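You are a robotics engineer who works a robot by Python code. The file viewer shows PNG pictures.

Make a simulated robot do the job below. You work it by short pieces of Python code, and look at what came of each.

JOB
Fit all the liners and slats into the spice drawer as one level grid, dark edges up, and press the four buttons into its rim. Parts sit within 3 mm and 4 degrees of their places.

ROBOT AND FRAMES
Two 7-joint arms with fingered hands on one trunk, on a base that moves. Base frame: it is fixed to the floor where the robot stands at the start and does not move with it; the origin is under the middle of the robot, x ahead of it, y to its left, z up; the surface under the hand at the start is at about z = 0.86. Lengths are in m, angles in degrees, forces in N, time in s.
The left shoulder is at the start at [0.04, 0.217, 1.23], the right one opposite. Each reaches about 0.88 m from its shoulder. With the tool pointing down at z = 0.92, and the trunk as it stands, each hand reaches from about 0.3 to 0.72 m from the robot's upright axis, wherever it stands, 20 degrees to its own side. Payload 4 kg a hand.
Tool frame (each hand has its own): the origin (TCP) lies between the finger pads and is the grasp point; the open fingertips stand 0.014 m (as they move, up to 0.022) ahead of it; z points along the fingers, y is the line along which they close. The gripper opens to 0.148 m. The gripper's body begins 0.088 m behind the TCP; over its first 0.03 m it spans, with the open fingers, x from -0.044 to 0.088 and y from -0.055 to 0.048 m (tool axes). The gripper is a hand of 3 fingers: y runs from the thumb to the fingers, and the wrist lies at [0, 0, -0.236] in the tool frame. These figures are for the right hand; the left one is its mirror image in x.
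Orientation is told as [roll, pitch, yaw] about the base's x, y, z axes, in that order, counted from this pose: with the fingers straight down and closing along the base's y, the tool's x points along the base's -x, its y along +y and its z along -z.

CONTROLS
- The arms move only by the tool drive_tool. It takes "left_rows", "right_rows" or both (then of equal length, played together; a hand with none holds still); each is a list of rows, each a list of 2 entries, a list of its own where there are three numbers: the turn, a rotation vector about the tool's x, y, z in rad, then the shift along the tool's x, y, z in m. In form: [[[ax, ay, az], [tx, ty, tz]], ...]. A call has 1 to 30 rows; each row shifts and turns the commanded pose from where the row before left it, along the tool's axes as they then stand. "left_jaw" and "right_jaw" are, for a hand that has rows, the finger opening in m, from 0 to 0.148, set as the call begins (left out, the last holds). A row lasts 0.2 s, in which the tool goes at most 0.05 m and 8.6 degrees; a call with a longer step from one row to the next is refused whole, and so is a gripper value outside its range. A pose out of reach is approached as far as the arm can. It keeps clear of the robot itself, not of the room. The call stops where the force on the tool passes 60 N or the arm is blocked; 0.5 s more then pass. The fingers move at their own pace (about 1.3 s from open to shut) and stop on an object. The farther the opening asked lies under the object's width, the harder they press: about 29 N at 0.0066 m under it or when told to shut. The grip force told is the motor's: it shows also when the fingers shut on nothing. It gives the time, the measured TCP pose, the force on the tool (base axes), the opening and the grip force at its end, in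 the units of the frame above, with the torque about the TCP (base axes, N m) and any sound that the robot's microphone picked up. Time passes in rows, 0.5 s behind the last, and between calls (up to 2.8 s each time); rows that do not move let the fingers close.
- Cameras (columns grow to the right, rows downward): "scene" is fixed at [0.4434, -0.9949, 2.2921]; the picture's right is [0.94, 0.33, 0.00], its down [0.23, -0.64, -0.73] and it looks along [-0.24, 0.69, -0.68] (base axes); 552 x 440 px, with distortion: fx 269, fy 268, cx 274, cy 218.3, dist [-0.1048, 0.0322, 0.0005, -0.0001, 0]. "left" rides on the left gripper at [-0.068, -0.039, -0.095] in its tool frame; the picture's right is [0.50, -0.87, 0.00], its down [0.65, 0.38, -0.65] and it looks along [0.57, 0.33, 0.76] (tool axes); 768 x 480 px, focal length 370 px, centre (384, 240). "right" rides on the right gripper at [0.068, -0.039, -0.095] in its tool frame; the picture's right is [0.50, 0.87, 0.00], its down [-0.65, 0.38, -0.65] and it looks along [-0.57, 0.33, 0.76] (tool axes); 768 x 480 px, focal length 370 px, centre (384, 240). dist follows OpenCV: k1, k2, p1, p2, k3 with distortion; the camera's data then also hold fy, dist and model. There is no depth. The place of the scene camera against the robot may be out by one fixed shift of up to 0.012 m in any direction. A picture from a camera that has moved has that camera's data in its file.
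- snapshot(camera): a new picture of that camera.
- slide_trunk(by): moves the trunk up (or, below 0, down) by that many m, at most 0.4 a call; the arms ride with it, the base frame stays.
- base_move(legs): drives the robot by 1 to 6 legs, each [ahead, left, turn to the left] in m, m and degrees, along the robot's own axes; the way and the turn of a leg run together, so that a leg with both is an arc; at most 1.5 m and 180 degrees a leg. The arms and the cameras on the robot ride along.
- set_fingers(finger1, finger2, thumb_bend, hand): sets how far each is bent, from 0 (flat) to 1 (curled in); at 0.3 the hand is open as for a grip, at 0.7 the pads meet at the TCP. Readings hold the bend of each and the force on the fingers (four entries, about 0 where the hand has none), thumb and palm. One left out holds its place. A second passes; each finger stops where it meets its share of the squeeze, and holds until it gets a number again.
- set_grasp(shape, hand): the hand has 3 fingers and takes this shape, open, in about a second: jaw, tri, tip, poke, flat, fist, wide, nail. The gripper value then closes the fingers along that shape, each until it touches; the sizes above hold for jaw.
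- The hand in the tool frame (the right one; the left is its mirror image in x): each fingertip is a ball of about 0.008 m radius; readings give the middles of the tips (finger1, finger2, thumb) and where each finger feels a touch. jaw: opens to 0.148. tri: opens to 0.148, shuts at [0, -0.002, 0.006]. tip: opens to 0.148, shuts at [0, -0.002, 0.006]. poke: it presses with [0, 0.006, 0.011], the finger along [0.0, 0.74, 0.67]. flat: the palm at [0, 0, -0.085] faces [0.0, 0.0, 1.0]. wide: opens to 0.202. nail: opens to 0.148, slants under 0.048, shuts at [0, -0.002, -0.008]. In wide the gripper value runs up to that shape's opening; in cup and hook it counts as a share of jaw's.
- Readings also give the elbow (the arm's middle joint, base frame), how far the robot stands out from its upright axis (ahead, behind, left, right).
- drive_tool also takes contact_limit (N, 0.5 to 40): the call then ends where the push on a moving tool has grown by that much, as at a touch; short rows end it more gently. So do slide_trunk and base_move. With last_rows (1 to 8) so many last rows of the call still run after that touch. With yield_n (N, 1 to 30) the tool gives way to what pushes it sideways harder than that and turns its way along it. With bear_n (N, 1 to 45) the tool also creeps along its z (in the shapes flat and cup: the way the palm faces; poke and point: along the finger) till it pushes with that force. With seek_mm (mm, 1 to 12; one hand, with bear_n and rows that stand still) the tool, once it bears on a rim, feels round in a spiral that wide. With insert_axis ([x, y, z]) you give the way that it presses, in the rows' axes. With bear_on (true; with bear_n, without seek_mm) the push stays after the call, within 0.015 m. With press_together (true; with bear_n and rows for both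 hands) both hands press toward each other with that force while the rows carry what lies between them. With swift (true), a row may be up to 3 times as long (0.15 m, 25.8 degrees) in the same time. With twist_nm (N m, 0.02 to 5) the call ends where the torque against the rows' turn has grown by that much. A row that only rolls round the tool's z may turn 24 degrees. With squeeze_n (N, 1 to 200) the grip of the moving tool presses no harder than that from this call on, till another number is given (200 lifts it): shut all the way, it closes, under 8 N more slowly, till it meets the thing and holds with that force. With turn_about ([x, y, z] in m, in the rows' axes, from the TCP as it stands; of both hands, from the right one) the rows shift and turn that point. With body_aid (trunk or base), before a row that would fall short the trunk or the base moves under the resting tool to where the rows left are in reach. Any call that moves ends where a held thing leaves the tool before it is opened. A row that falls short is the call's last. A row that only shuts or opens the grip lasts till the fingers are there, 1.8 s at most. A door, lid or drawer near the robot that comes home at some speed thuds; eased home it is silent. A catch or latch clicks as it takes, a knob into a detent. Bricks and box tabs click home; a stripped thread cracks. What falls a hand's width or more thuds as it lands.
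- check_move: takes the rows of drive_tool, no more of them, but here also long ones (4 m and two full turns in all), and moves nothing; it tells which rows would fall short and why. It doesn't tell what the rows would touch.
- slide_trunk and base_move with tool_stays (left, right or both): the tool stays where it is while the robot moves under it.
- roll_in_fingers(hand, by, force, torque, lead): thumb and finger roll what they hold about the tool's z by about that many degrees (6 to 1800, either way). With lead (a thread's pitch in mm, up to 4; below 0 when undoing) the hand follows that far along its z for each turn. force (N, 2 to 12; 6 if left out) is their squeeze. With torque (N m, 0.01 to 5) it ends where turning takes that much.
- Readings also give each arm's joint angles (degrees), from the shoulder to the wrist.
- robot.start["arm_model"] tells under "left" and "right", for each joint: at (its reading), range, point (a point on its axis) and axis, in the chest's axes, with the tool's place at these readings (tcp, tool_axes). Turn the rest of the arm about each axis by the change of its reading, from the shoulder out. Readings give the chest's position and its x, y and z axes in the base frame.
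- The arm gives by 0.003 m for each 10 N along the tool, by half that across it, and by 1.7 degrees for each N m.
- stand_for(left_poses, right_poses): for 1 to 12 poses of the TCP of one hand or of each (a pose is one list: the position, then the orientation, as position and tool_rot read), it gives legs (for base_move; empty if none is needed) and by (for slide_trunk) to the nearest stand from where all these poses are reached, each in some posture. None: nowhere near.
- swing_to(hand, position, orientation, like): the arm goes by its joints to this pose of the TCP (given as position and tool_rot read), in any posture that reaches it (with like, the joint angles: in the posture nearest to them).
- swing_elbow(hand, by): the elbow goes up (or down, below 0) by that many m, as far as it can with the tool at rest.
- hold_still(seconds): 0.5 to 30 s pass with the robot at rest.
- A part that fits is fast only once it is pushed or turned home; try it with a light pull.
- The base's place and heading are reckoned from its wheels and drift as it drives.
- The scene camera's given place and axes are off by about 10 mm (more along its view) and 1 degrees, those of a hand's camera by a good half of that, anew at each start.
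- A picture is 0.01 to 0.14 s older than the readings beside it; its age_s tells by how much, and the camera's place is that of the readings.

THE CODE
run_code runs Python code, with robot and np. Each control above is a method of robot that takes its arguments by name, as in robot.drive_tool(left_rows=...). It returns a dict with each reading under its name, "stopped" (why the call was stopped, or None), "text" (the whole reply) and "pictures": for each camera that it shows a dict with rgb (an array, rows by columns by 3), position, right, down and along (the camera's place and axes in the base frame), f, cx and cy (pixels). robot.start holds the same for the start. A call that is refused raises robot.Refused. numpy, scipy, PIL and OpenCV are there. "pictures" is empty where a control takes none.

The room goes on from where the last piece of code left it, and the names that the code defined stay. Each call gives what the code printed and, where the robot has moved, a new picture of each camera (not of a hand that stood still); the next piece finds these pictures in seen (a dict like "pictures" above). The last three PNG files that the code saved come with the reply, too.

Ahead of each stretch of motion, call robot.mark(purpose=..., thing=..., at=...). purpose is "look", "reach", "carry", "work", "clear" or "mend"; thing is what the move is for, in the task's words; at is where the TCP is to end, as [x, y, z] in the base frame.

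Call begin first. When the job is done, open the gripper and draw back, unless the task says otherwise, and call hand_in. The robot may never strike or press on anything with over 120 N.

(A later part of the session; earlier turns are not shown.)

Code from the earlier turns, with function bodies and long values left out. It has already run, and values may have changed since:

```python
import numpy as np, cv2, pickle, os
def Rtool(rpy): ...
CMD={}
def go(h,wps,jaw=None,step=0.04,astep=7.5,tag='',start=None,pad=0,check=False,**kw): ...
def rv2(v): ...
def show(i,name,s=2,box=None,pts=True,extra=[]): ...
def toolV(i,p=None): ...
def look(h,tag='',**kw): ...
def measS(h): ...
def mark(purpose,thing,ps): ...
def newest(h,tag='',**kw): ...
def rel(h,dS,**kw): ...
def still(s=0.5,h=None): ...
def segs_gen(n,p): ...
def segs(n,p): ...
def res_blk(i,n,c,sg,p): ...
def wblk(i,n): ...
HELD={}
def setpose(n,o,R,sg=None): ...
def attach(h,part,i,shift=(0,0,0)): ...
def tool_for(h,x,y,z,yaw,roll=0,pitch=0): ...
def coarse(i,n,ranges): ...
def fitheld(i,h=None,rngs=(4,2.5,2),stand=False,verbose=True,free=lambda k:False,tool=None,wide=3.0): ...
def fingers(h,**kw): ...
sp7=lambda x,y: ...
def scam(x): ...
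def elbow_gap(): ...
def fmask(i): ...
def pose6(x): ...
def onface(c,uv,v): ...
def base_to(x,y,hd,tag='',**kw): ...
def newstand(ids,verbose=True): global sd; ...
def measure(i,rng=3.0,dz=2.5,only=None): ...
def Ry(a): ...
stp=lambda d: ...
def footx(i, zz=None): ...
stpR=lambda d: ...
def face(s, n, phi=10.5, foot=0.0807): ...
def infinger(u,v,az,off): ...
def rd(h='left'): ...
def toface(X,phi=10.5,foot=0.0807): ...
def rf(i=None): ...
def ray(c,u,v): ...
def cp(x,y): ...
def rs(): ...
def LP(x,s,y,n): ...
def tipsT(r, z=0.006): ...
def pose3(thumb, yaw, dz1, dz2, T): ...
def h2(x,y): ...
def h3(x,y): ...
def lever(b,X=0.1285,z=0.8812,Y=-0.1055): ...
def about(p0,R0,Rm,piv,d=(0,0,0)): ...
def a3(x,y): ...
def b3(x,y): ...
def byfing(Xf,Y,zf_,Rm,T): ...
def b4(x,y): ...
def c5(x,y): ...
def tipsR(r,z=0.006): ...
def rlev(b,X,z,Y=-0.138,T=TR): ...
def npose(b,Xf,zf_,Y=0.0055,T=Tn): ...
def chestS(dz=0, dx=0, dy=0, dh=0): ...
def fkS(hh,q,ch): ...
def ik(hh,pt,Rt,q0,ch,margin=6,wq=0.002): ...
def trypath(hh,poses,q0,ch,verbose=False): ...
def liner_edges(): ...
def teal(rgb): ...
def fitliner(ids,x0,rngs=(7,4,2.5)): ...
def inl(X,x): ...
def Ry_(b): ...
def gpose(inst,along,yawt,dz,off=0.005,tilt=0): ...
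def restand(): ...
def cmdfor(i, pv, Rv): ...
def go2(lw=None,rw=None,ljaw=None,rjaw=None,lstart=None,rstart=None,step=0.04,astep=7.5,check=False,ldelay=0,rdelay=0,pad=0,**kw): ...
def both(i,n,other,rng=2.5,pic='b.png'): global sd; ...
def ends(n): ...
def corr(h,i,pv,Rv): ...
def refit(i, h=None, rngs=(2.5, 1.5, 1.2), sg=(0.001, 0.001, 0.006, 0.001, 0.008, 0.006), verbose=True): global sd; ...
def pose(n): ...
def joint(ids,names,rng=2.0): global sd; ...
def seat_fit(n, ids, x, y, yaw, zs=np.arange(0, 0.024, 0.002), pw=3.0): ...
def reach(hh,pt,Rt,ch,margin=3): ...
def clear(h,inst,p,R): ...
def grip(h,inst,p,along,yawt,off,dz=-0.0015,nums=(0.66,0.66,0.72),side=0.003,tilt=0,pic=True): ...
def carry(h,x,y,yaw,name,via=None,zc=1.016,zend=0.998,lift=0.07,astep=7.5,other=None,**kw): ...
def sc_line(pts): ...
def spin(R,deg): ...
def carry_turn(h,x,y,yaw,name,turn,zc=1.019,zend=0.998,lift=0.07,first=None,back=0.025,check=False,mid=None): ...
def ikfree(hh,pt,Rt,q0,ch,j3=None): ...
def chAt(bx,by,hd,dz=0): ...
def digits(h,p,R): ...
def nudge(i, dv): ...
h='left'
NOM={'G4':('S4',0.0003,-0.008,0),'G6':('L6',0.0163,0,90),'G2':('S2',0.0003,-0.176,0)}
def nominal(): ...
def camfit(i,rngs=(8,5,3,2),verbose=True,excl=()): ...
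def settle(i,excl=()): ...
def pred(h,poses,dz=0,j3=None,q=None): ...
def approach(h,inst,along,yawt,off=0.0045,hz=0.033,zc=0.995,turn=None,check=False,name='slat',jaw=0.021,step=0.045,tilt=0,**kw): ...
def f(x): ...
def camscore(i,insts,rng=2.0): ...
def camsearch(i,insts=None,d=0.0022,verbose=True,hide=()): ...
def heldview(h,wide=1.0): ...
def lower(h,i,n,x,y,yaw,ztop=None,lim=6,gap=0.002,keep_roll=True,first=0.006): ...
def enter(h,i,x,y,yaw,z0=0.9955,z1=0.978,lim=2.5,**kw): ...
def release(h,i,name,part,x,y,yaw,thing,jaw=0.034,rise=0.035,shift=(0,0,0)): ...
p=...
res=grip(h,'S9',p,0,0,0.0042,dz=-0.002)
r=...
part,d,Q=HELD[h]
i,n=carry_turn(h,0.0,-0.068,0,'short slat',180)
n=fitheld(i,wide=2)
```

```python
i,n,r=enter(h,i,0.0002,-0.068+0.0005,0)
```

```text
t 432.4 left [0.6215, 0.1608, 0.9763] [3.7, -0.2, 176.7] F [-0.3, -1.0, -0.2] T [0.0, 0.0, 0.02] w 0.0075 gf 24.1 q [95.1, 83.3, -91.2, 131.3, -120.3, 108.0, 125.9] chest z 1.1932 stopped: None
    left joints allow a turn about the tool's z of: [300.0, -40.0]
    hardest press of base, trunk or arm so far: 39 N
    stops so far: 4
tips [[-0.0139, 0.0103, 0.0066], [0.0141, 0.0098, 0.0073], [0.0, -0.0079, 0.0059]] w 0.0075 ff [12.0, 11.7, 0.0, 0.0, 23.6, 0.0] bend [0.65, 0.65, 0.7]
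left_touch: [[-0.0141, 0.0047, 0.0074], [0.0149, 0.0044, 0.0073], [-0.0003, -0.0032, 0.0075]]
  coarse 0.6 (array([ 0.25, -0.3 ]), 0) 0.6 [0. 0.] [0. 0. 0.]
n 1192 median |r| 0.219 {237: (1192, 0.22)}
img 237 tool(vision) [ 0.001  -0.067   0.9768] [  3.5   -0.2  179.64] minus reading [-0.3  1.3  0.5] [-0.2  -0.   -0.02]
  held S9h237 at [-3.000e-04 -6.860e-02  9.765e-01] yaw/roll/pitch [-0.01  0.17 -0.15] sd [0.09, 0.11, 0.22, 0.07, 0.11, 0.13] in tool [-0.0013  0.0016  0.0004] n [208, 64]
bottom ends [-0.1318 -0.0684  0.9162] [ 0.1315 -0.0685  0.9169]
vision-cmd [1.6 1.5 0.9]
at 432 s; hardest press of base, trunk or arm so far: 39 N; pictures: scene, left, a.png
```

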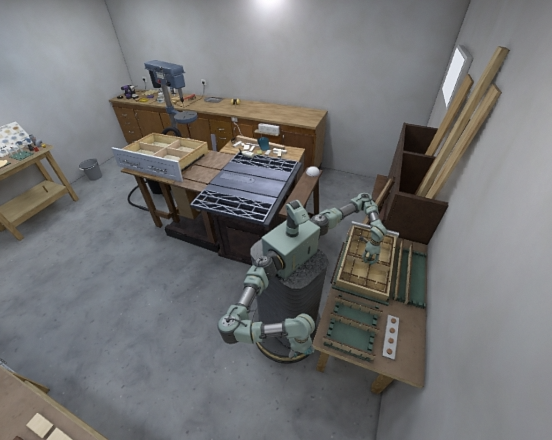

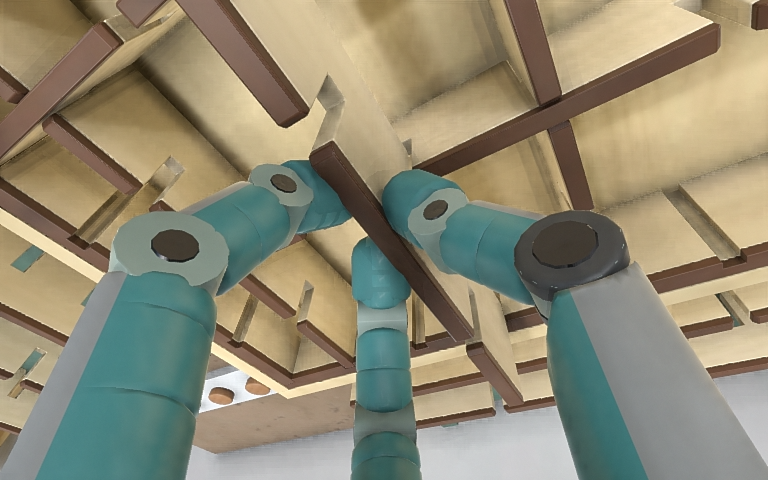

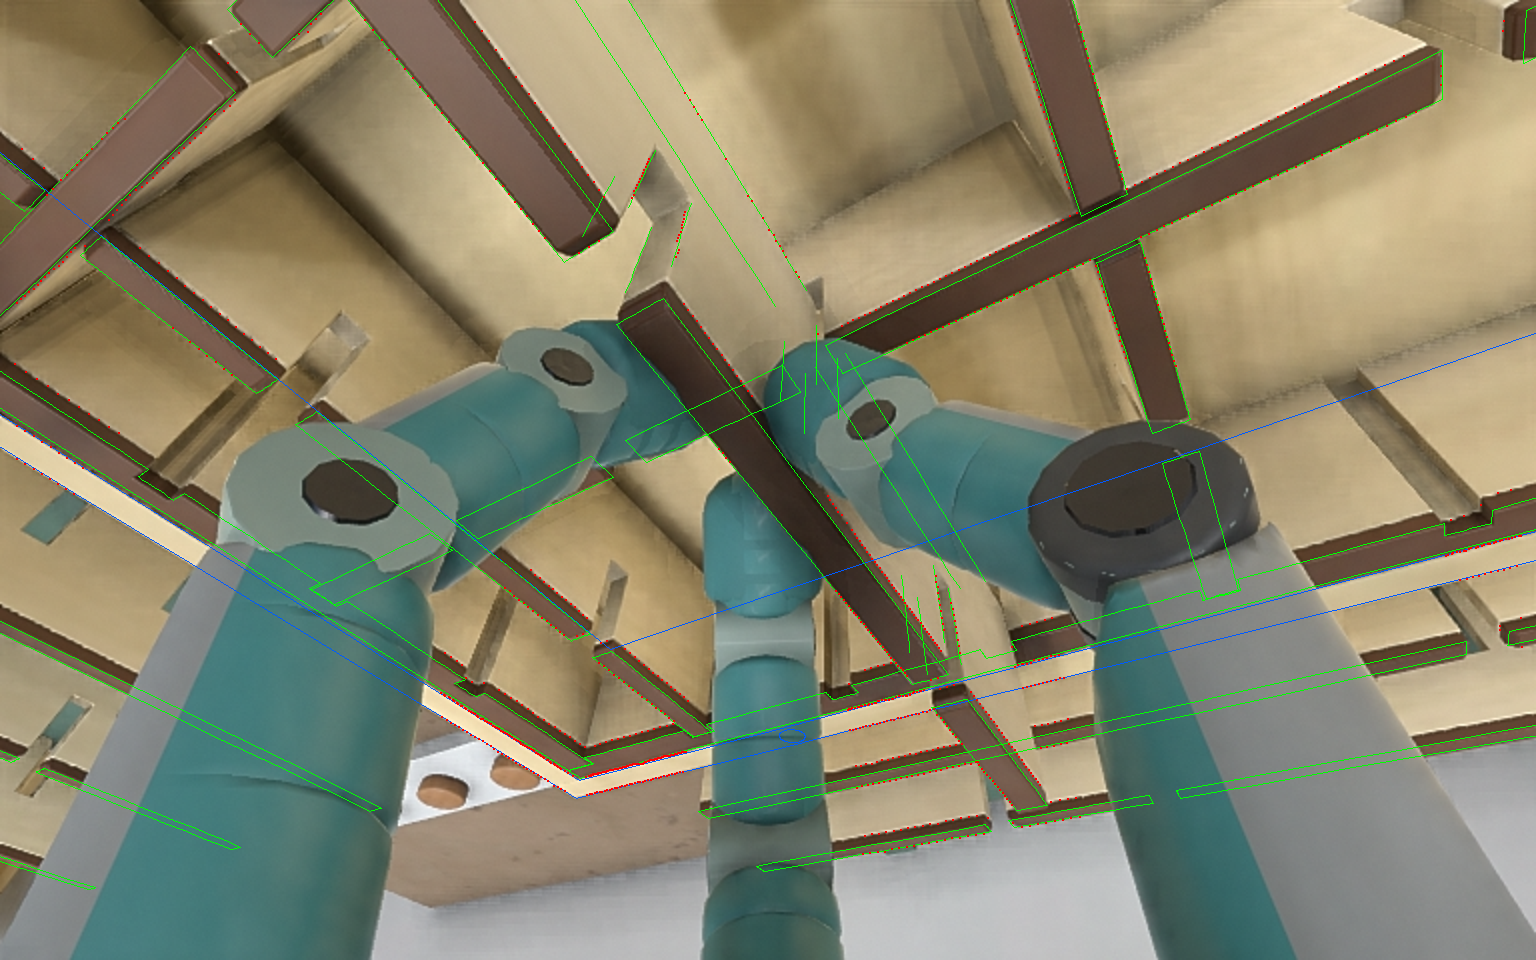

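```python
i,n,r=lower(h,i,n,0.0,-0.068,0)
```

```text
ztop 0.9483
t 434.8 left [0.6217, 0.161, 0.9536] [3.9, -0.9, 176.7] F [-0.5, -0.6, -1.3] T [0.03, -0.01, 0.04] w 0.0081 gf 18.9 q [91.5, 83.5, -92.2, 130.7, -120.9, 103.7, 127.1] chest z 1.1932 stopped: stopped in row 9 (left hand): the force on the tool changed by as much as was asked; the commanded pose now lies on the row's line, as far along as the tool got
    left joints allow a turn about the tool's z of: [300.0, -40.0]
    hardest press of base, trunk or arm so far: 39 N
    stops so far: 4
    stopped in row 9 (left hand): the force on the tool changed by as much as was asked; the commanded pose now lies on the row's line, as far along as the tool got
tips [[-0.0149, 0.0102, 0.006], [0.0143, 0.0102, 0.0056], [0.0, -0.0079, 0.0059]] w 0.0081 ff [10.1, 9.0, 0.0, 0.1, 18.5, 0.0] bend [0.65, 0.65, 0.7]
left_touch: [[-0.0149, 0.0047, 0.0058], [0.014, 0.0052, 0.0067], [-0.0003, -0.0033, 0.0063]]
  coarse 0.61 (array([0.5, 0.6]), -0.0005) 0.61 [0. 0.] [-0.0004  0.      0.    ]
n 1194 median |r| 0.267 {238: (1194, 0.27)}
img 238 tool(vision) [ 0.0039 -0.0658  0.954 ] [  3.92  -0.9  179.69] minus reading [2.3 2.3 0.4] [0.02 0.   0.03]
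  held S9h238 at [ 0.0021 -0.0674  0.9549] yaw/roll/pitch [ 0.17 -1.59  1.9 ] sd [0.09, 0.11, 0.2, 0.06, 0.11, 0.12] in tool [-0.0018  0.0017 -0.0008] n [199, 80]
bottom ends [-0.1315 -0.0694  0.8994] [ 0.1317 -0.0687  0.8906]
vision-cmd [4.2 2.1 6.4]
at 435 s; hardest press of base, trunk or arm so far: 39 N; pictures: scene, left, a.png
```

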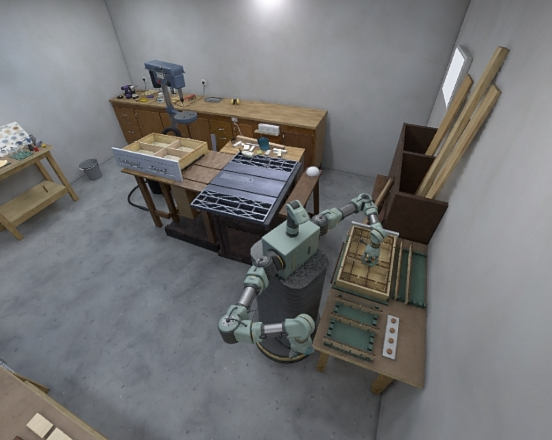

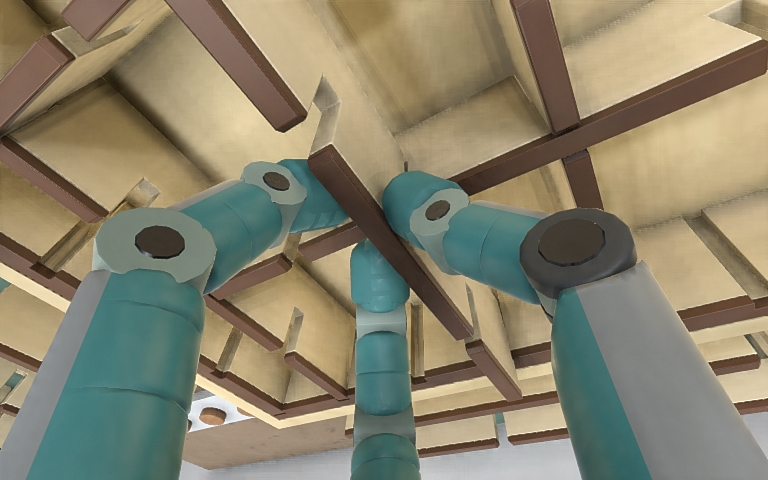

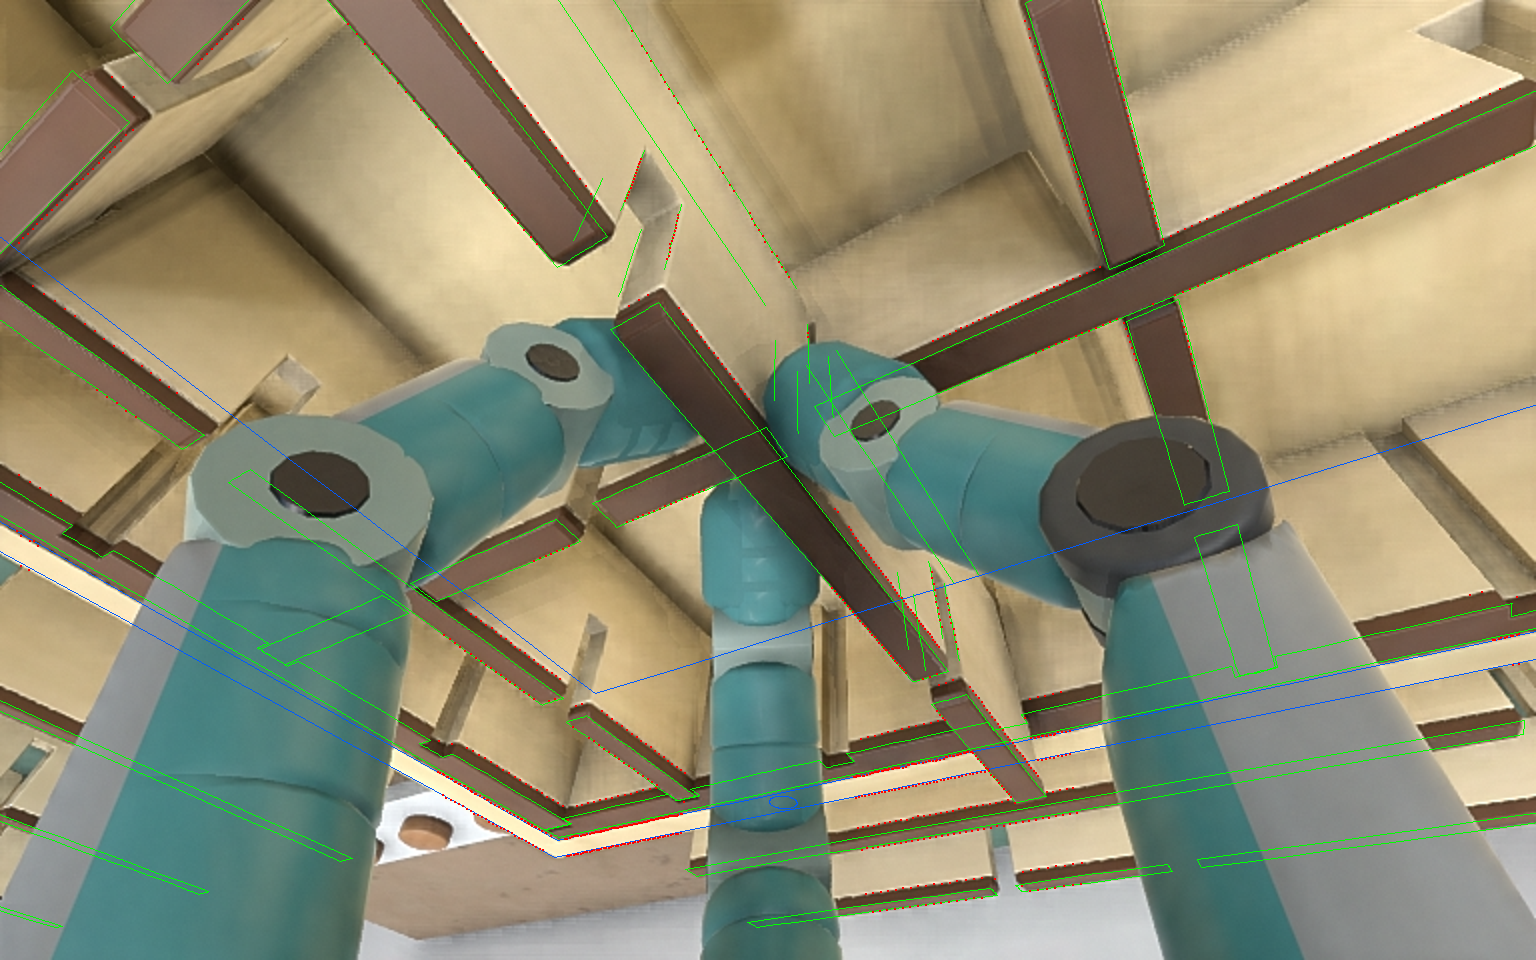

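```python
CMD[h]=toolV(i)
i,n,r=lower(h,i,n,0.0002,-0.068,0,first=0.001)
```

```text
ztop 0.9486
t 435.9 left [0.62, 0.1606, 0.9497] [4.1, 1.7, 176.9] F [3.0, 0.0, 0.3] T [-0.02, 0.01, 0.0] w 0.0074 gf 19.2 q [90.6, 84.3, -92.4, 133.2, -123.0, 101.5, 129.9] chest z 1.1932 stopped: None
    left joints allow a turn about the tool's z of: [300.0, -40.0]
    hardest press of base, trunk or arm so far: 39 N
    stops so far: 4
tips [[-0.013, 0.01, 0.0063], [0.0146, 0.0099, 0.0071], [-0.0007, -0.0077, 0.0045]] w 0.0074 ff [9.8, 8.9, 0.0, 0.1, 18.7, 0.1] bend [0.65, 0.65, 0.69]
left_touch: [[-0.0126, 0.0047, 0.0061], [0.0143, 0.0039, 0.0063], [-0.0003, -0.0038, 0.0047]]
  coarse 0.59 (array([0.25, 0.6 ]), 0) 0.64 [0.  0.3] [0.    0.    0.001]
n 1178 median |r| 0.262 {239: (1178, 0.26)}
img 239 tool(vision) [ 0.0017 -0.0673  0.9497] [  3.99   1.44 179.75] minus reading [ 1.8  1.2 -0. ] [-0.11 -0.26 -0.11]
  held S9h239 at [ 8.000e-04 -6.870e-02  9.508e-01] yaw/roll/pitch [0.17 0.37 0.82] sd [0.09, 0.11, 0.19, 0.06, 0.11, 0.11] in tool [-0.0009  0.0015 -0.001 ] n [201, 91]
bottom ends [-0.1317 -0.0687  0.8927] [ 0.1316 -0.0679  0.8889]
vision-cmd [-0.3 -0.9  1.9]
at 436 s; hardest press of base, trunk or arm so far: 39 N; pictures: scene, left, a.png
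```

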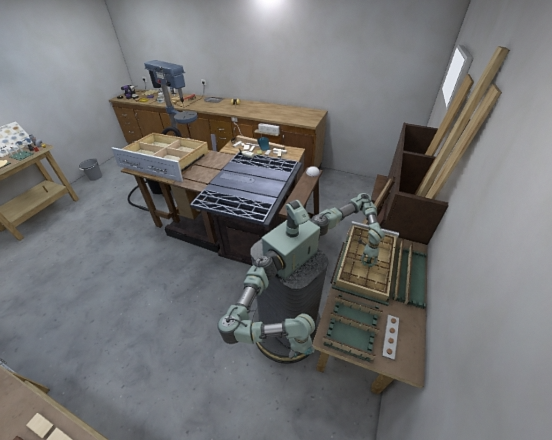

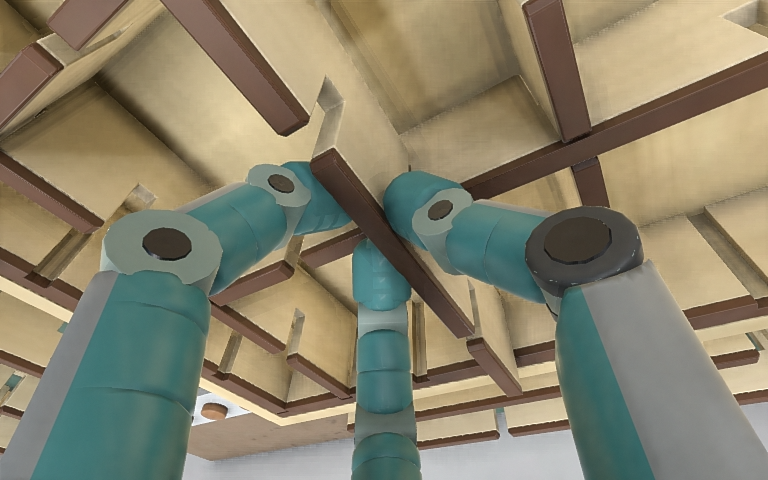

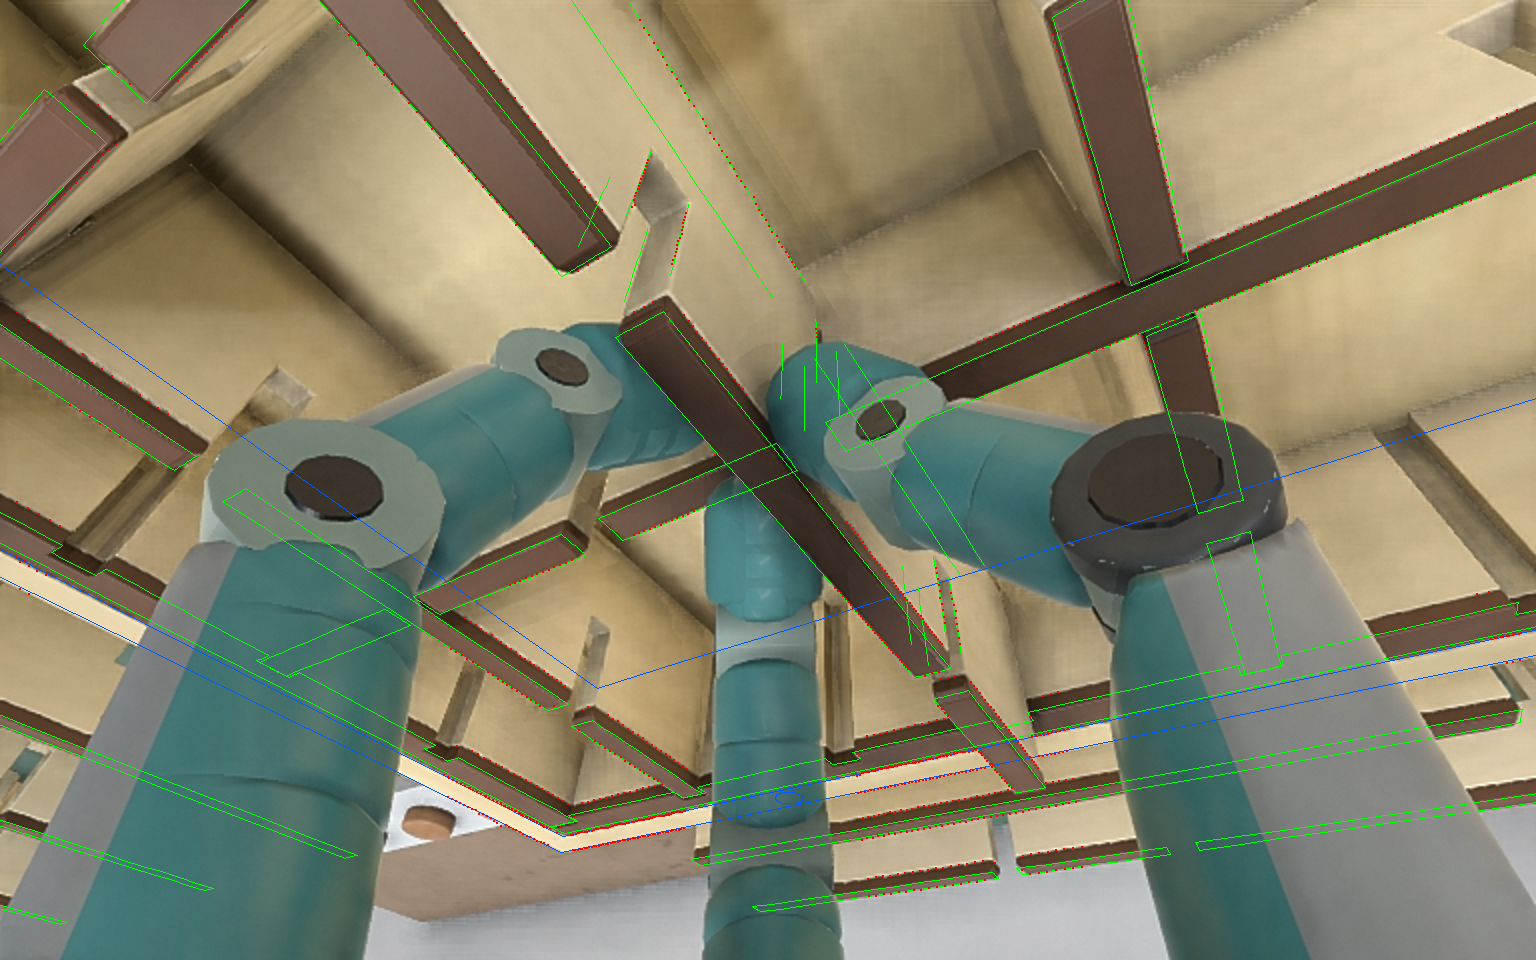

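```python
i=release(h,i,'G9','S9',0.0003,-0.068,0,'short slat',shift=(0.0006,0,0))
```

```text
t 438.5 left [0.6196, 0.1618, 0.9852] [4.1, 1.6, 176.7] F [0.9, 0.3, 0.7] T [0.0, -0.01, 0.01] w 0.0332 gf 0.0 q [94.6, 84.3, -88.6, 132.8, -120.9, 108.9, 126.1] chest z 1.1932 stopped: None
    left joints allow a turn about the tool's z of: [300.0, -40.0]
    hardest press of base, trunk or arm so far: 39 N
    stops so far: 4
[]
scores [1164, 1164, 1164, 982, 982, 980, 980, 980, 979, 963]
n 1106 median |r| 0.314 {240: (1106, 0.31)}
img 240 tool(vision) [ 0.001  -0.0659  0.9851] [  3.99   1.38 179.63] minus reading [ 1.7  1.5 -0.1] [-0.11 -0.22 -0.03]
G9 [ 6.000e-04 -6.850e-02  9.303e-01] yaw/roll/pitch [ 0.11 -0.16 -0.59]
  end heights over flush mm [-2.2  0.5] coarse 0.0 0.002
at 438 s; hardest press of base, trunk or arm so far: 39 N; pictures: scene, left, a.png
```

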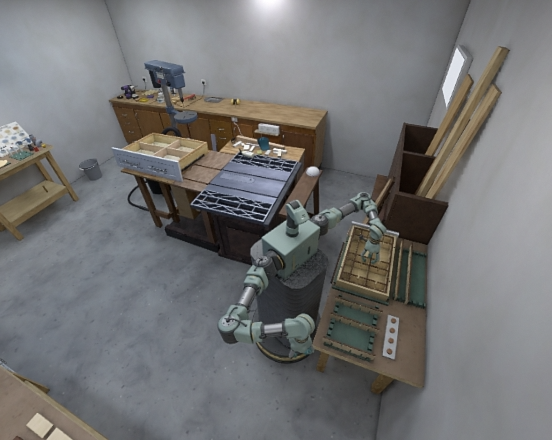

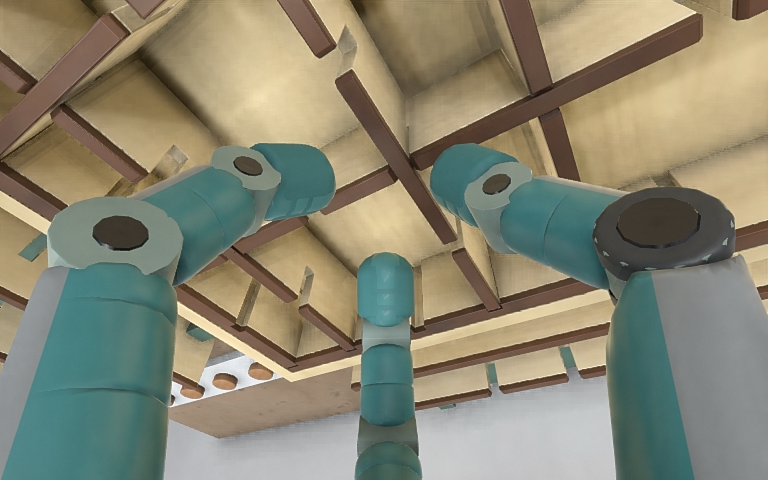

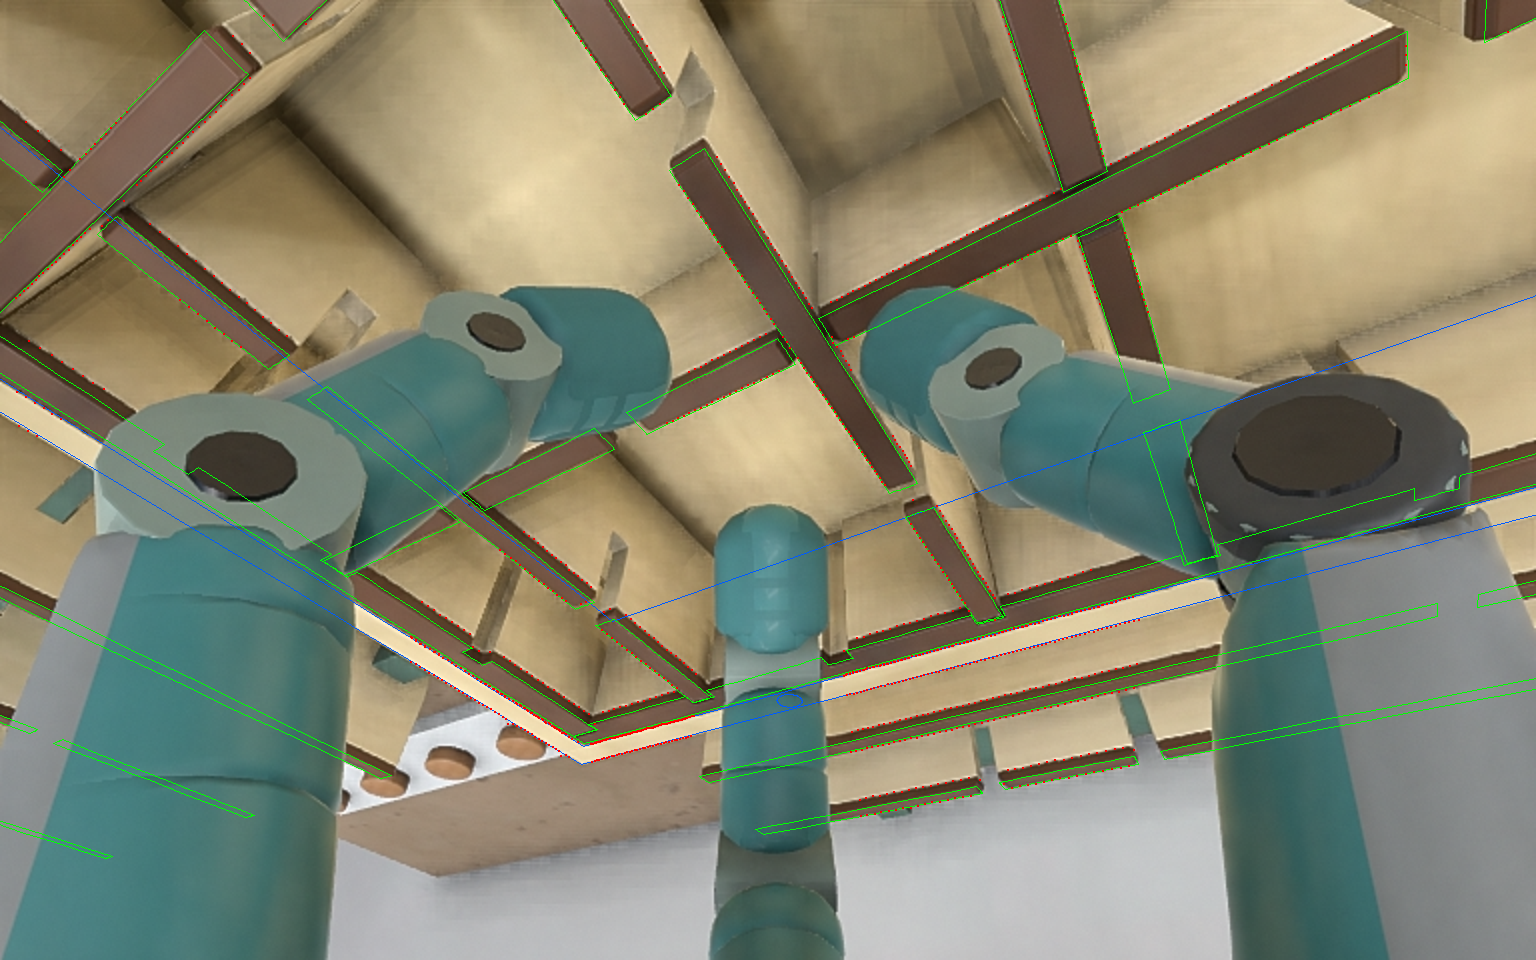

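```python
NOM['G9']=('S9',0.0003,-0.068,0); nominal()
p0,R0=CMD[h]
for yw in (90,270):
    print('grip yaw',yw)
    Rg=Rtool([0,0,yw]); Re=Rtool([0,0,yw-180]); Rm=Rtool([0,0,yw-90])
    wps=[(np.array([0.24,0,0.985]),Rg,0.05),(np.array([0.262,0,0.92]),Rg,0.07),(np.array([0.25,0,1.01]),Rg,0.09),(np.array([0.08,0,1.014]),Rm,0.05),(np.array([0.075,0,1.01]),Re,0.05),(np.array([0.072,0,0.945]),Re,0.04)]
    r=go(h,wps,start=(p0,R0),astep=15,check=True)
    pred('left',[(w[0],w[1]) for w in wps])
```

```text
grip yaw 90
23 every row is in reach
left fingertips at the last pose, as now bent (base frame): [[0.704, 0.201, 0.942], [0.707, 0.245, 0.942], [0.668, 0.225, 0.942]]
[0.24  0.    0.985] [  92.3   60.3  -88.6   64.2 -128.5  114.7  -11.3] 0.0 elbow [-0.021  0.097  1.203]
[0.262 0.    0.92 ] [  85.    55.8  -88.6   54.4 -123.4  104.2  -11.4] 0.0 elbow [-0.007  0.073  1.175]
[0.25 0.   1.01] [  95.2   58.   -88.6   59.4 -130.9  118.9  -16.2] 0.0 elbow [-0.014  0.085  1.215]
[0.08  0.    1.014] [  98.1   81.5  -88.6  109.8 -127.7  122.1  -80.7] 0.0 elbow [-0.115  0.196  1.206]
[0.075 0.    1.01 ] [  97.5   82.1  -88.6  111.1 -127.4  121.2 -169.6] 0.0 elbow [-0.118  0.198  1.205]
[0.072 0.    0.945] [  86.4   83.   -88.6  112.5 -125.3  107.  -161.8] 0.0 elbow [-0.122  0.201  1.19 ]
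grip yaw 270
24 every row is in reach
left fingertips at the last pose, as now bent (base frame): [[0.681, 0.246, 0.942], [0.678, 0.202, 0.942], [0.717, 0.222, 0.942]]
[0.24  0.    0.985] [  92.3   60.3  -88.6   64.2 -128.5  114.7  168.6] 0.0 elbow [-0.021  0.097  1.203]
[0.262 0.    0.92 ] [  85.    55.8  -88.6   54.3 -123.4  104.2  168.6] 0.0 elbow [-0.007  0.073  1.175]
[0.25 0.   1.01] [  95.2   58.   -88.6   59.3 -130.9  118.9  163.8] 0.0 elbow [-0.014  0.085  1.215]
[0.08  0.    1.014] [  98.1   81.5  -88.6  109.8 -127.7  122.    99.3] 0.0 elbow [-0.115  0.196  1.206]
[0.075 0.    1.01 ] [  97.5   82.2  -88.6  111.1 -127.4  121.2   10.4] 0.0 elbow [-0.118  0.198  1.205]
[0.072 0.    0.945] [  86.4   83.   -88.6  112.5 -125.3  107.    18.2] 0.0 elbow [-0.122  0.201  1.19 ]
at 438 s; hardest press of base, trunk or arm so far: 39 N; pictures: scene
```

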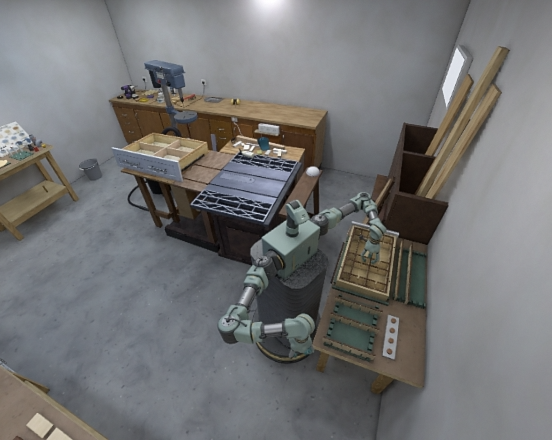

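```python
r=approach(h,'L3',0,270,name='long slat',jaw=0.022)
i,p,R=look(h,rngs=(10,6,3,2)); p,R=camsearch(i); clear(h,'L3',p,R); show(i,'a.png',2); print('vision-cmd',np.round((p-CMD[h][0])*1e3,1))
```

```text
t 442.7 left [0.8875, 0.2117, 0.9627] [0.3, 0.0, -93.0] F [-0.5, 0.6, 0.0] T [-0.02, 0.0, -0.01] w 0.0221 gf 0.1 q [88.1, 57.2, -84.9, 57.8, -129.5, 112.0, 166.6] chest z 1.1957 stopped: None
    left joints allow a turn about the tool's z of: [340.0, -10.0]
    hardest press of base, trunk or arm so far: 39 N
    stops so far: 4
n 364 median |r| 0.179 {241: (364, 0.18)}
img 241 tool(vision) [ 0.2632 -0.0036  0.9643] [ 4.400e-01 -5.000e-02 -9.001e+01] minus reading [-1.1  0.2  1.6] [ 0.14 -0.05  0.03]
scores [371, 371, 370, 362, 360, 330, 329, 328, 328, 268]
n 364 median |r| 0.171 {241: (364, 0.17)}
img 241 tool(vision) [ 0.2632 -0.0035  0.9643] [ 4.400e-01 -5.000e-02 -9.001e+01] minus reading [-1.1  0.2  1.6] [ 0.14 -0.05  0.03]
  tip along 18.5  gap -0.9  height 33.5
  tip along -12.9  gap -1.2  height 33.1
  tip along 2.7  gap 6.0  height 33.6
vision-cmd [-3.1 -2.8  6.3]
at 443 s; hardest press of base, trunk or arm so far: 39 N; pictures: scene, left, a.png
```

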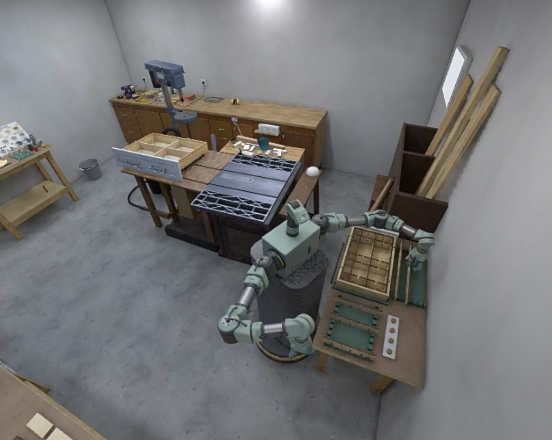

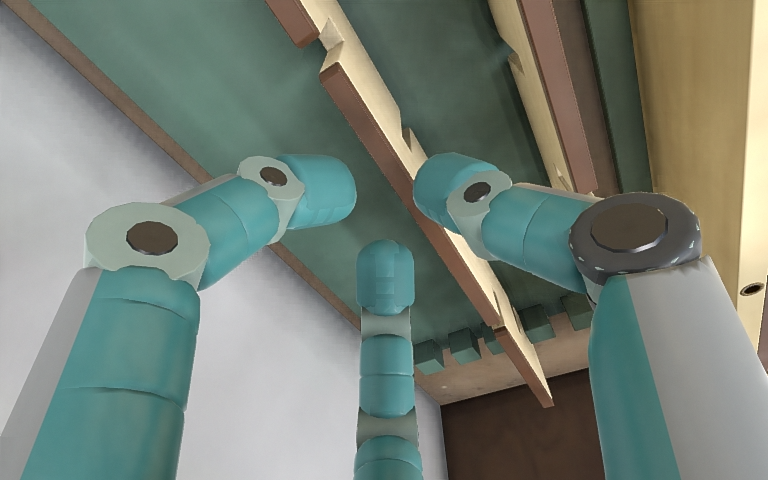

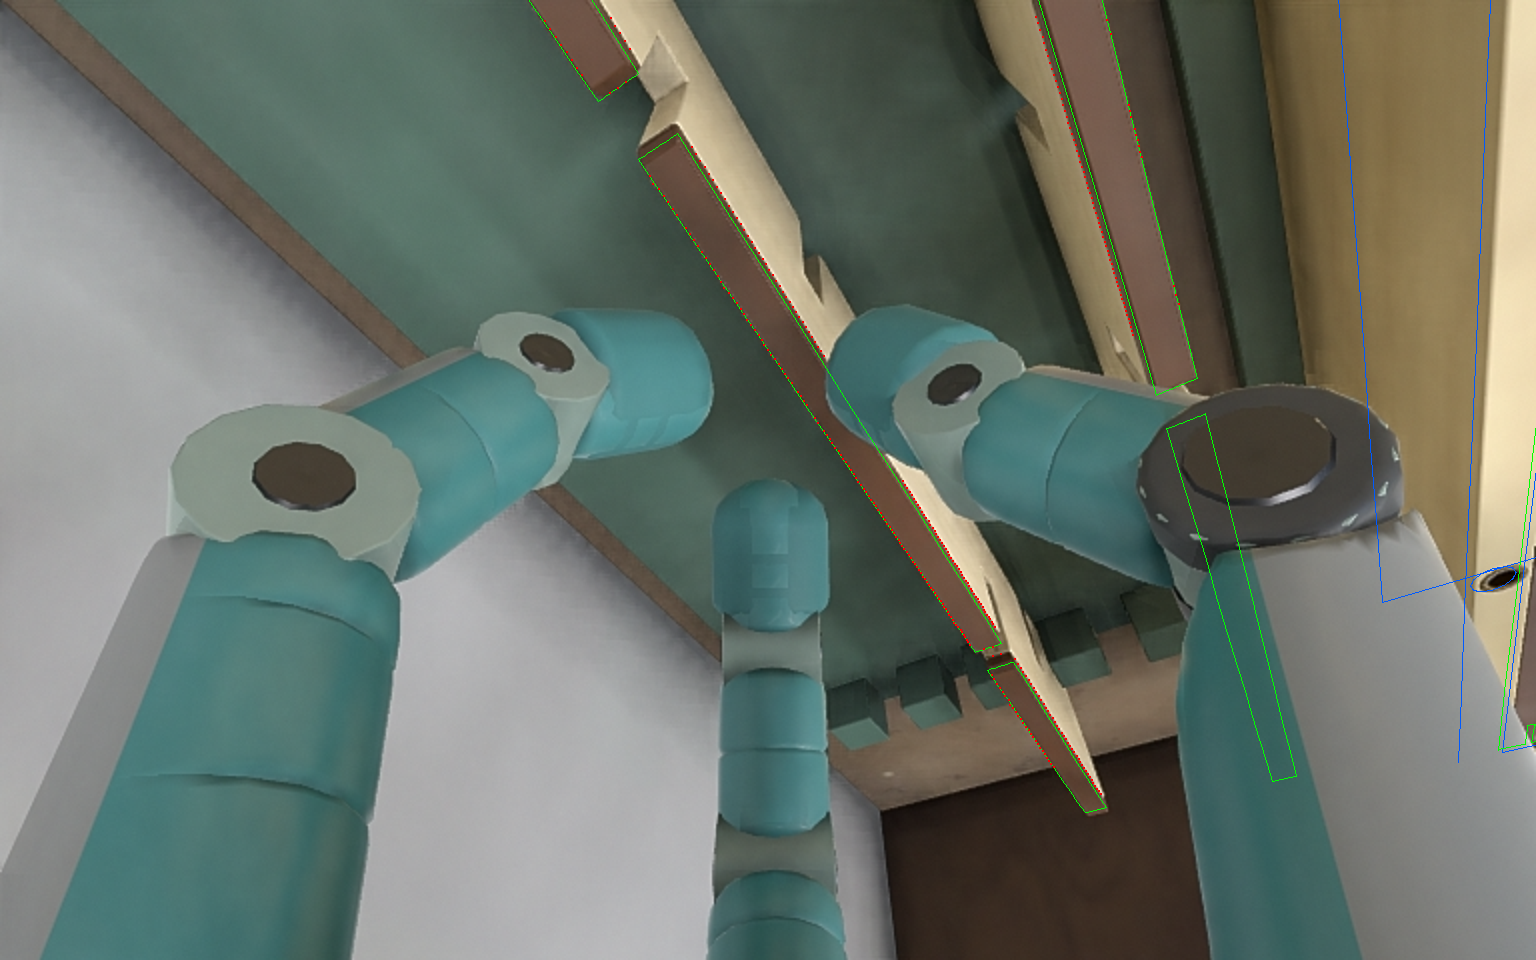

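```python
def nearer(h,inst,i,along,yawt,off,hz=0.019,tilt=0,k=0.7):
    pg,Rg=gpose(inst,along,yawt,hz,off=off,tilt=tilt); p,R=toolV(i); pc,Rc=CMD[h]
    pa=pg+(pc-p)*k; Ra=Rg@R.T@Rc
    r=go(h,[(pa,Ra,0.007)],start=CMD[h])
    i,p,R=look(h,rngs=(10,6,3,2)); p,R=camsearch(i,verbose=False); clear(h,inst,p,R); show(i,'a.png',2); print('vision-cmd',np.round((p-CMD[h][0])*1e3,1)); return i,p,R
i,p,R=nearer(h,'L3',i,0,270,0.0046,hz=0.021)
```

```text
t 443.7 left [0.8895, 0.2145, 0.9461] [-0.2, -0.2, -93.1] F [0.6, 0.7, -0.3] T [0.02, 0.0, 0.0] w 0.0221 gf 0.0 q [85.9, 56.6, -84.3, 55.5, -128.5, 110.1, 165.8] chest z 1.1957 stopped: None
    left joints allow a turn about the tool's z of: [340.0, -10.0]
    hardest press of base, trunk or arm so far: 39 N
    stops so far: 4
n 372 median |r| 0.132 {242: (372, 0.13)}
img 242 tool(vision) [0.2652 0.     0.947 ] [ -0.21  -0.24 -90.08] minus reading [-1.   0.8  0.9] [-0.01 -0.04  0.06]
  tip along 16.0  gap 0.9  height 16.2
  tip along -15.4  gap 0.6  height 15.9
  tip along 0.2  gap 4.2  height 16.7
vision-cmd [-3.4 -2.4  5.5]
at 444 s; hardest press of base, trunk or arm so far: 39 N; pictures: scene, left, a.png
```

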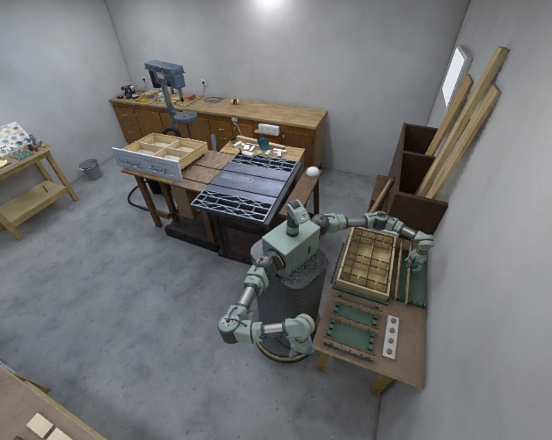

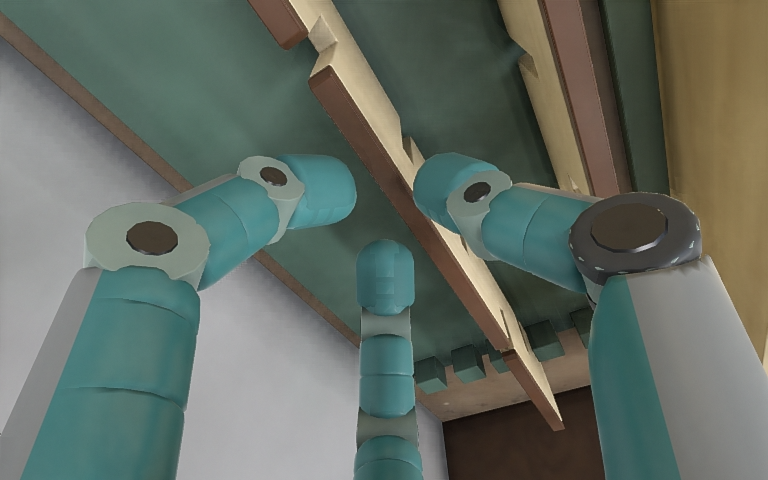

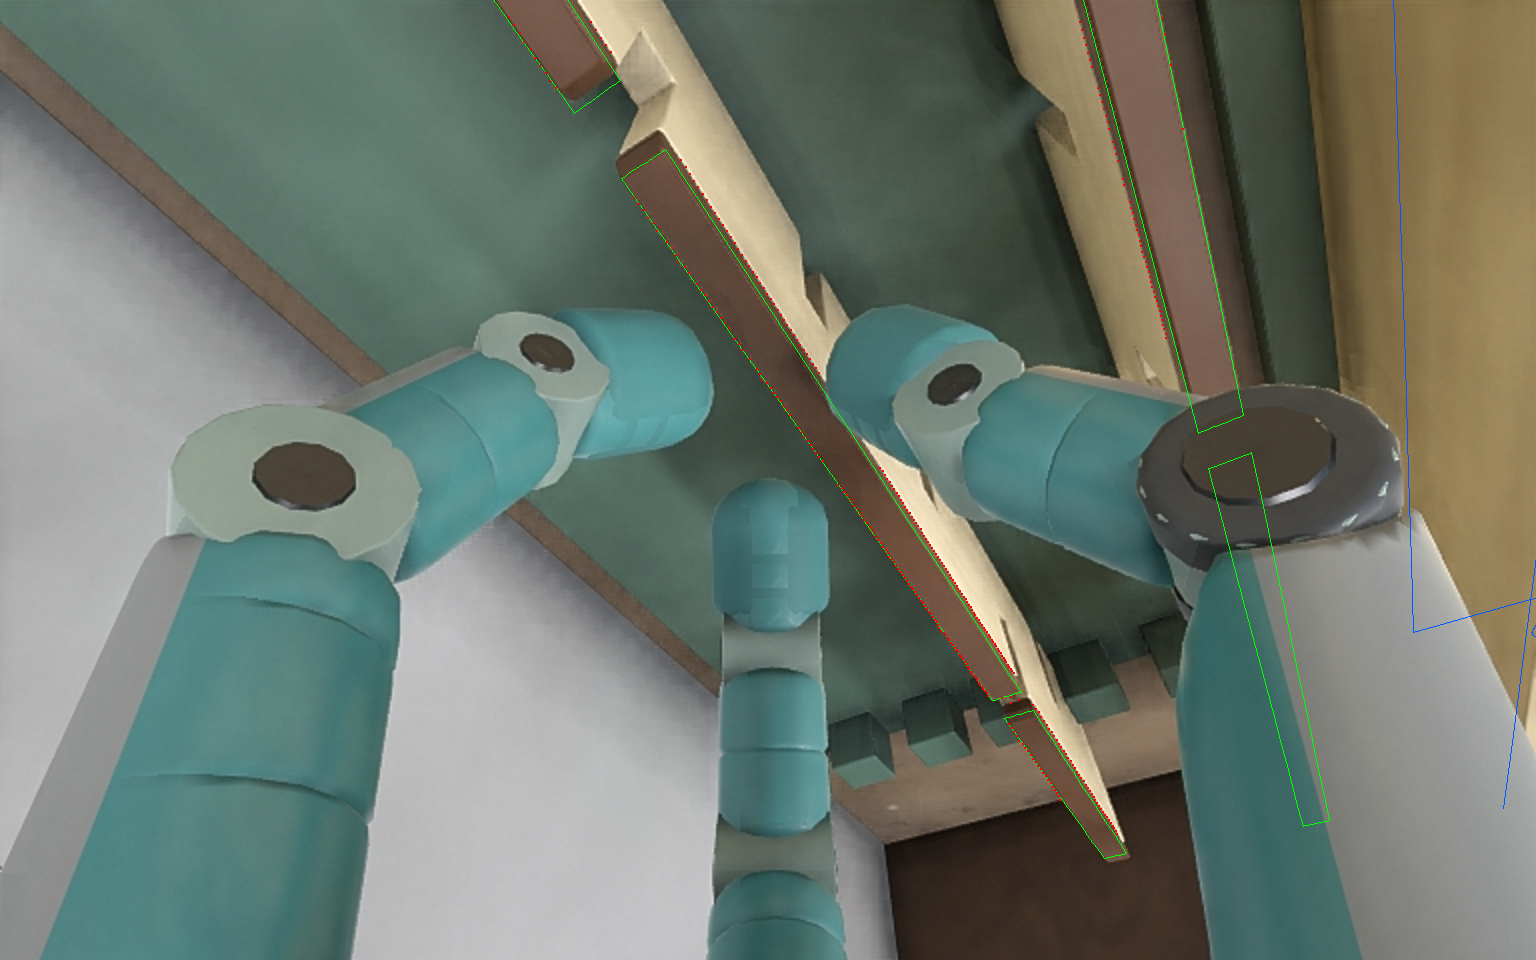

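```python
res=grip(h,'L3',p,0.0,270,0.0046,dz=-0.004,side=0.005); print(res)
if res:
    i,n=res
    r=carry_turn(h,0.072,0.0,90,'long slat',-180,check=True,mid=(0.085,0,0),back=0.008)
```

```text
t 446.6 left [0.8852, 0.214, 0.9186] [-0.1, -0.2, -93.0] F [0.9, -0.7, -0.4] T [-0.01, -0.02, 0.01] w 0.0211 gf 0.0 q [81.9, 57.2, -82.7, 57.2, -127.5, 106.5, 168.7] chest z 1.1957 stopped: None
    left joints allow a turn about the tool's z of: [340.0, -20.0]
    hardest press of base, trunk or arm so far: 39 N
    stops so far: 4
tips [[-0.0177, 0.0104, 0.007], [0.0168, 0.0096, 0.0059], [0.0002, -0.0194, 0.0055]] w 0.0211 ff [0.3, 0.3, 0.0, 0.1, 0.0, 0.1] bend [0.64, 0.64, 0.64]
left_touch: [[-0.0165, 0.0019, 0.0079], [0.017, 0.0028, 0.0073], -]
t 448.1 left [0.8852, 0.2145, 0.9185] [-0.1, -0.2, -93.0] F [0.5, 0.8, -0.4] T [-0.02, 0.01, 0.01] w 0.008 gf 9.4 q [81.9, 57.2, -82.7, 57.1, -127.5, 106.4, 168.6] chest z 1.1957 stopped: None
    hardest press of base, trunk or arm so far: 39 N
    stops so far: 4
   tips [[-0.0129, 0.0087, 0.0061], [0.0139, 0.0091, 0.0069], [0.0004, -0.0093, 0.006]] ff [4.9, 4.9, 0.0, 0.0, 9.1, 0.1] bend [0.66, 0.65, 0.69] [[-0.013, 0.002, 0.007], [0.0143, 0.0022, 0.0067], [-0.0007, -0.0046, 0.0061]]
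  coarse 0.53 (array([-0.5, -1.1]), -0.0005) 0.56 [0.2 0.6] [ 0.0004 -0.001   0.001 ]
n 433 median |r| 0.142 {243: (433, 0.14)}
img 243 tool(vision) [ 2.624e-01 -4.000e-04  9.170e-01] [-2.000e-02 -1.900e-01 -9.006e+01] minus reading [ 0.5  0.6 -1.5] [ 0.08  0.01 -0.01]
  held L3h243 at [ 0.2624 -0.0016  0.9231] yaw/roll/pitch [-9.002e+01  2.190e+00  5.000e-02] sd [0.7, 0.69, 0.71, 0.09, 0.12, 0.12] in tool [-0.0012 -0.     -0.006 ] n [268, 165]
(243, 'L3h243')
28 every row is in reach
left fingertips at the last pose, as now bent (base frame): [[0.684, 0.236, 0.987], [0.683, 0.209, 0.987], [0.702, 0.222, 0.989]]
at 448 s; hardest press of base, trunk or arm so far: 39 N; pictures: scene, left, a.png
```

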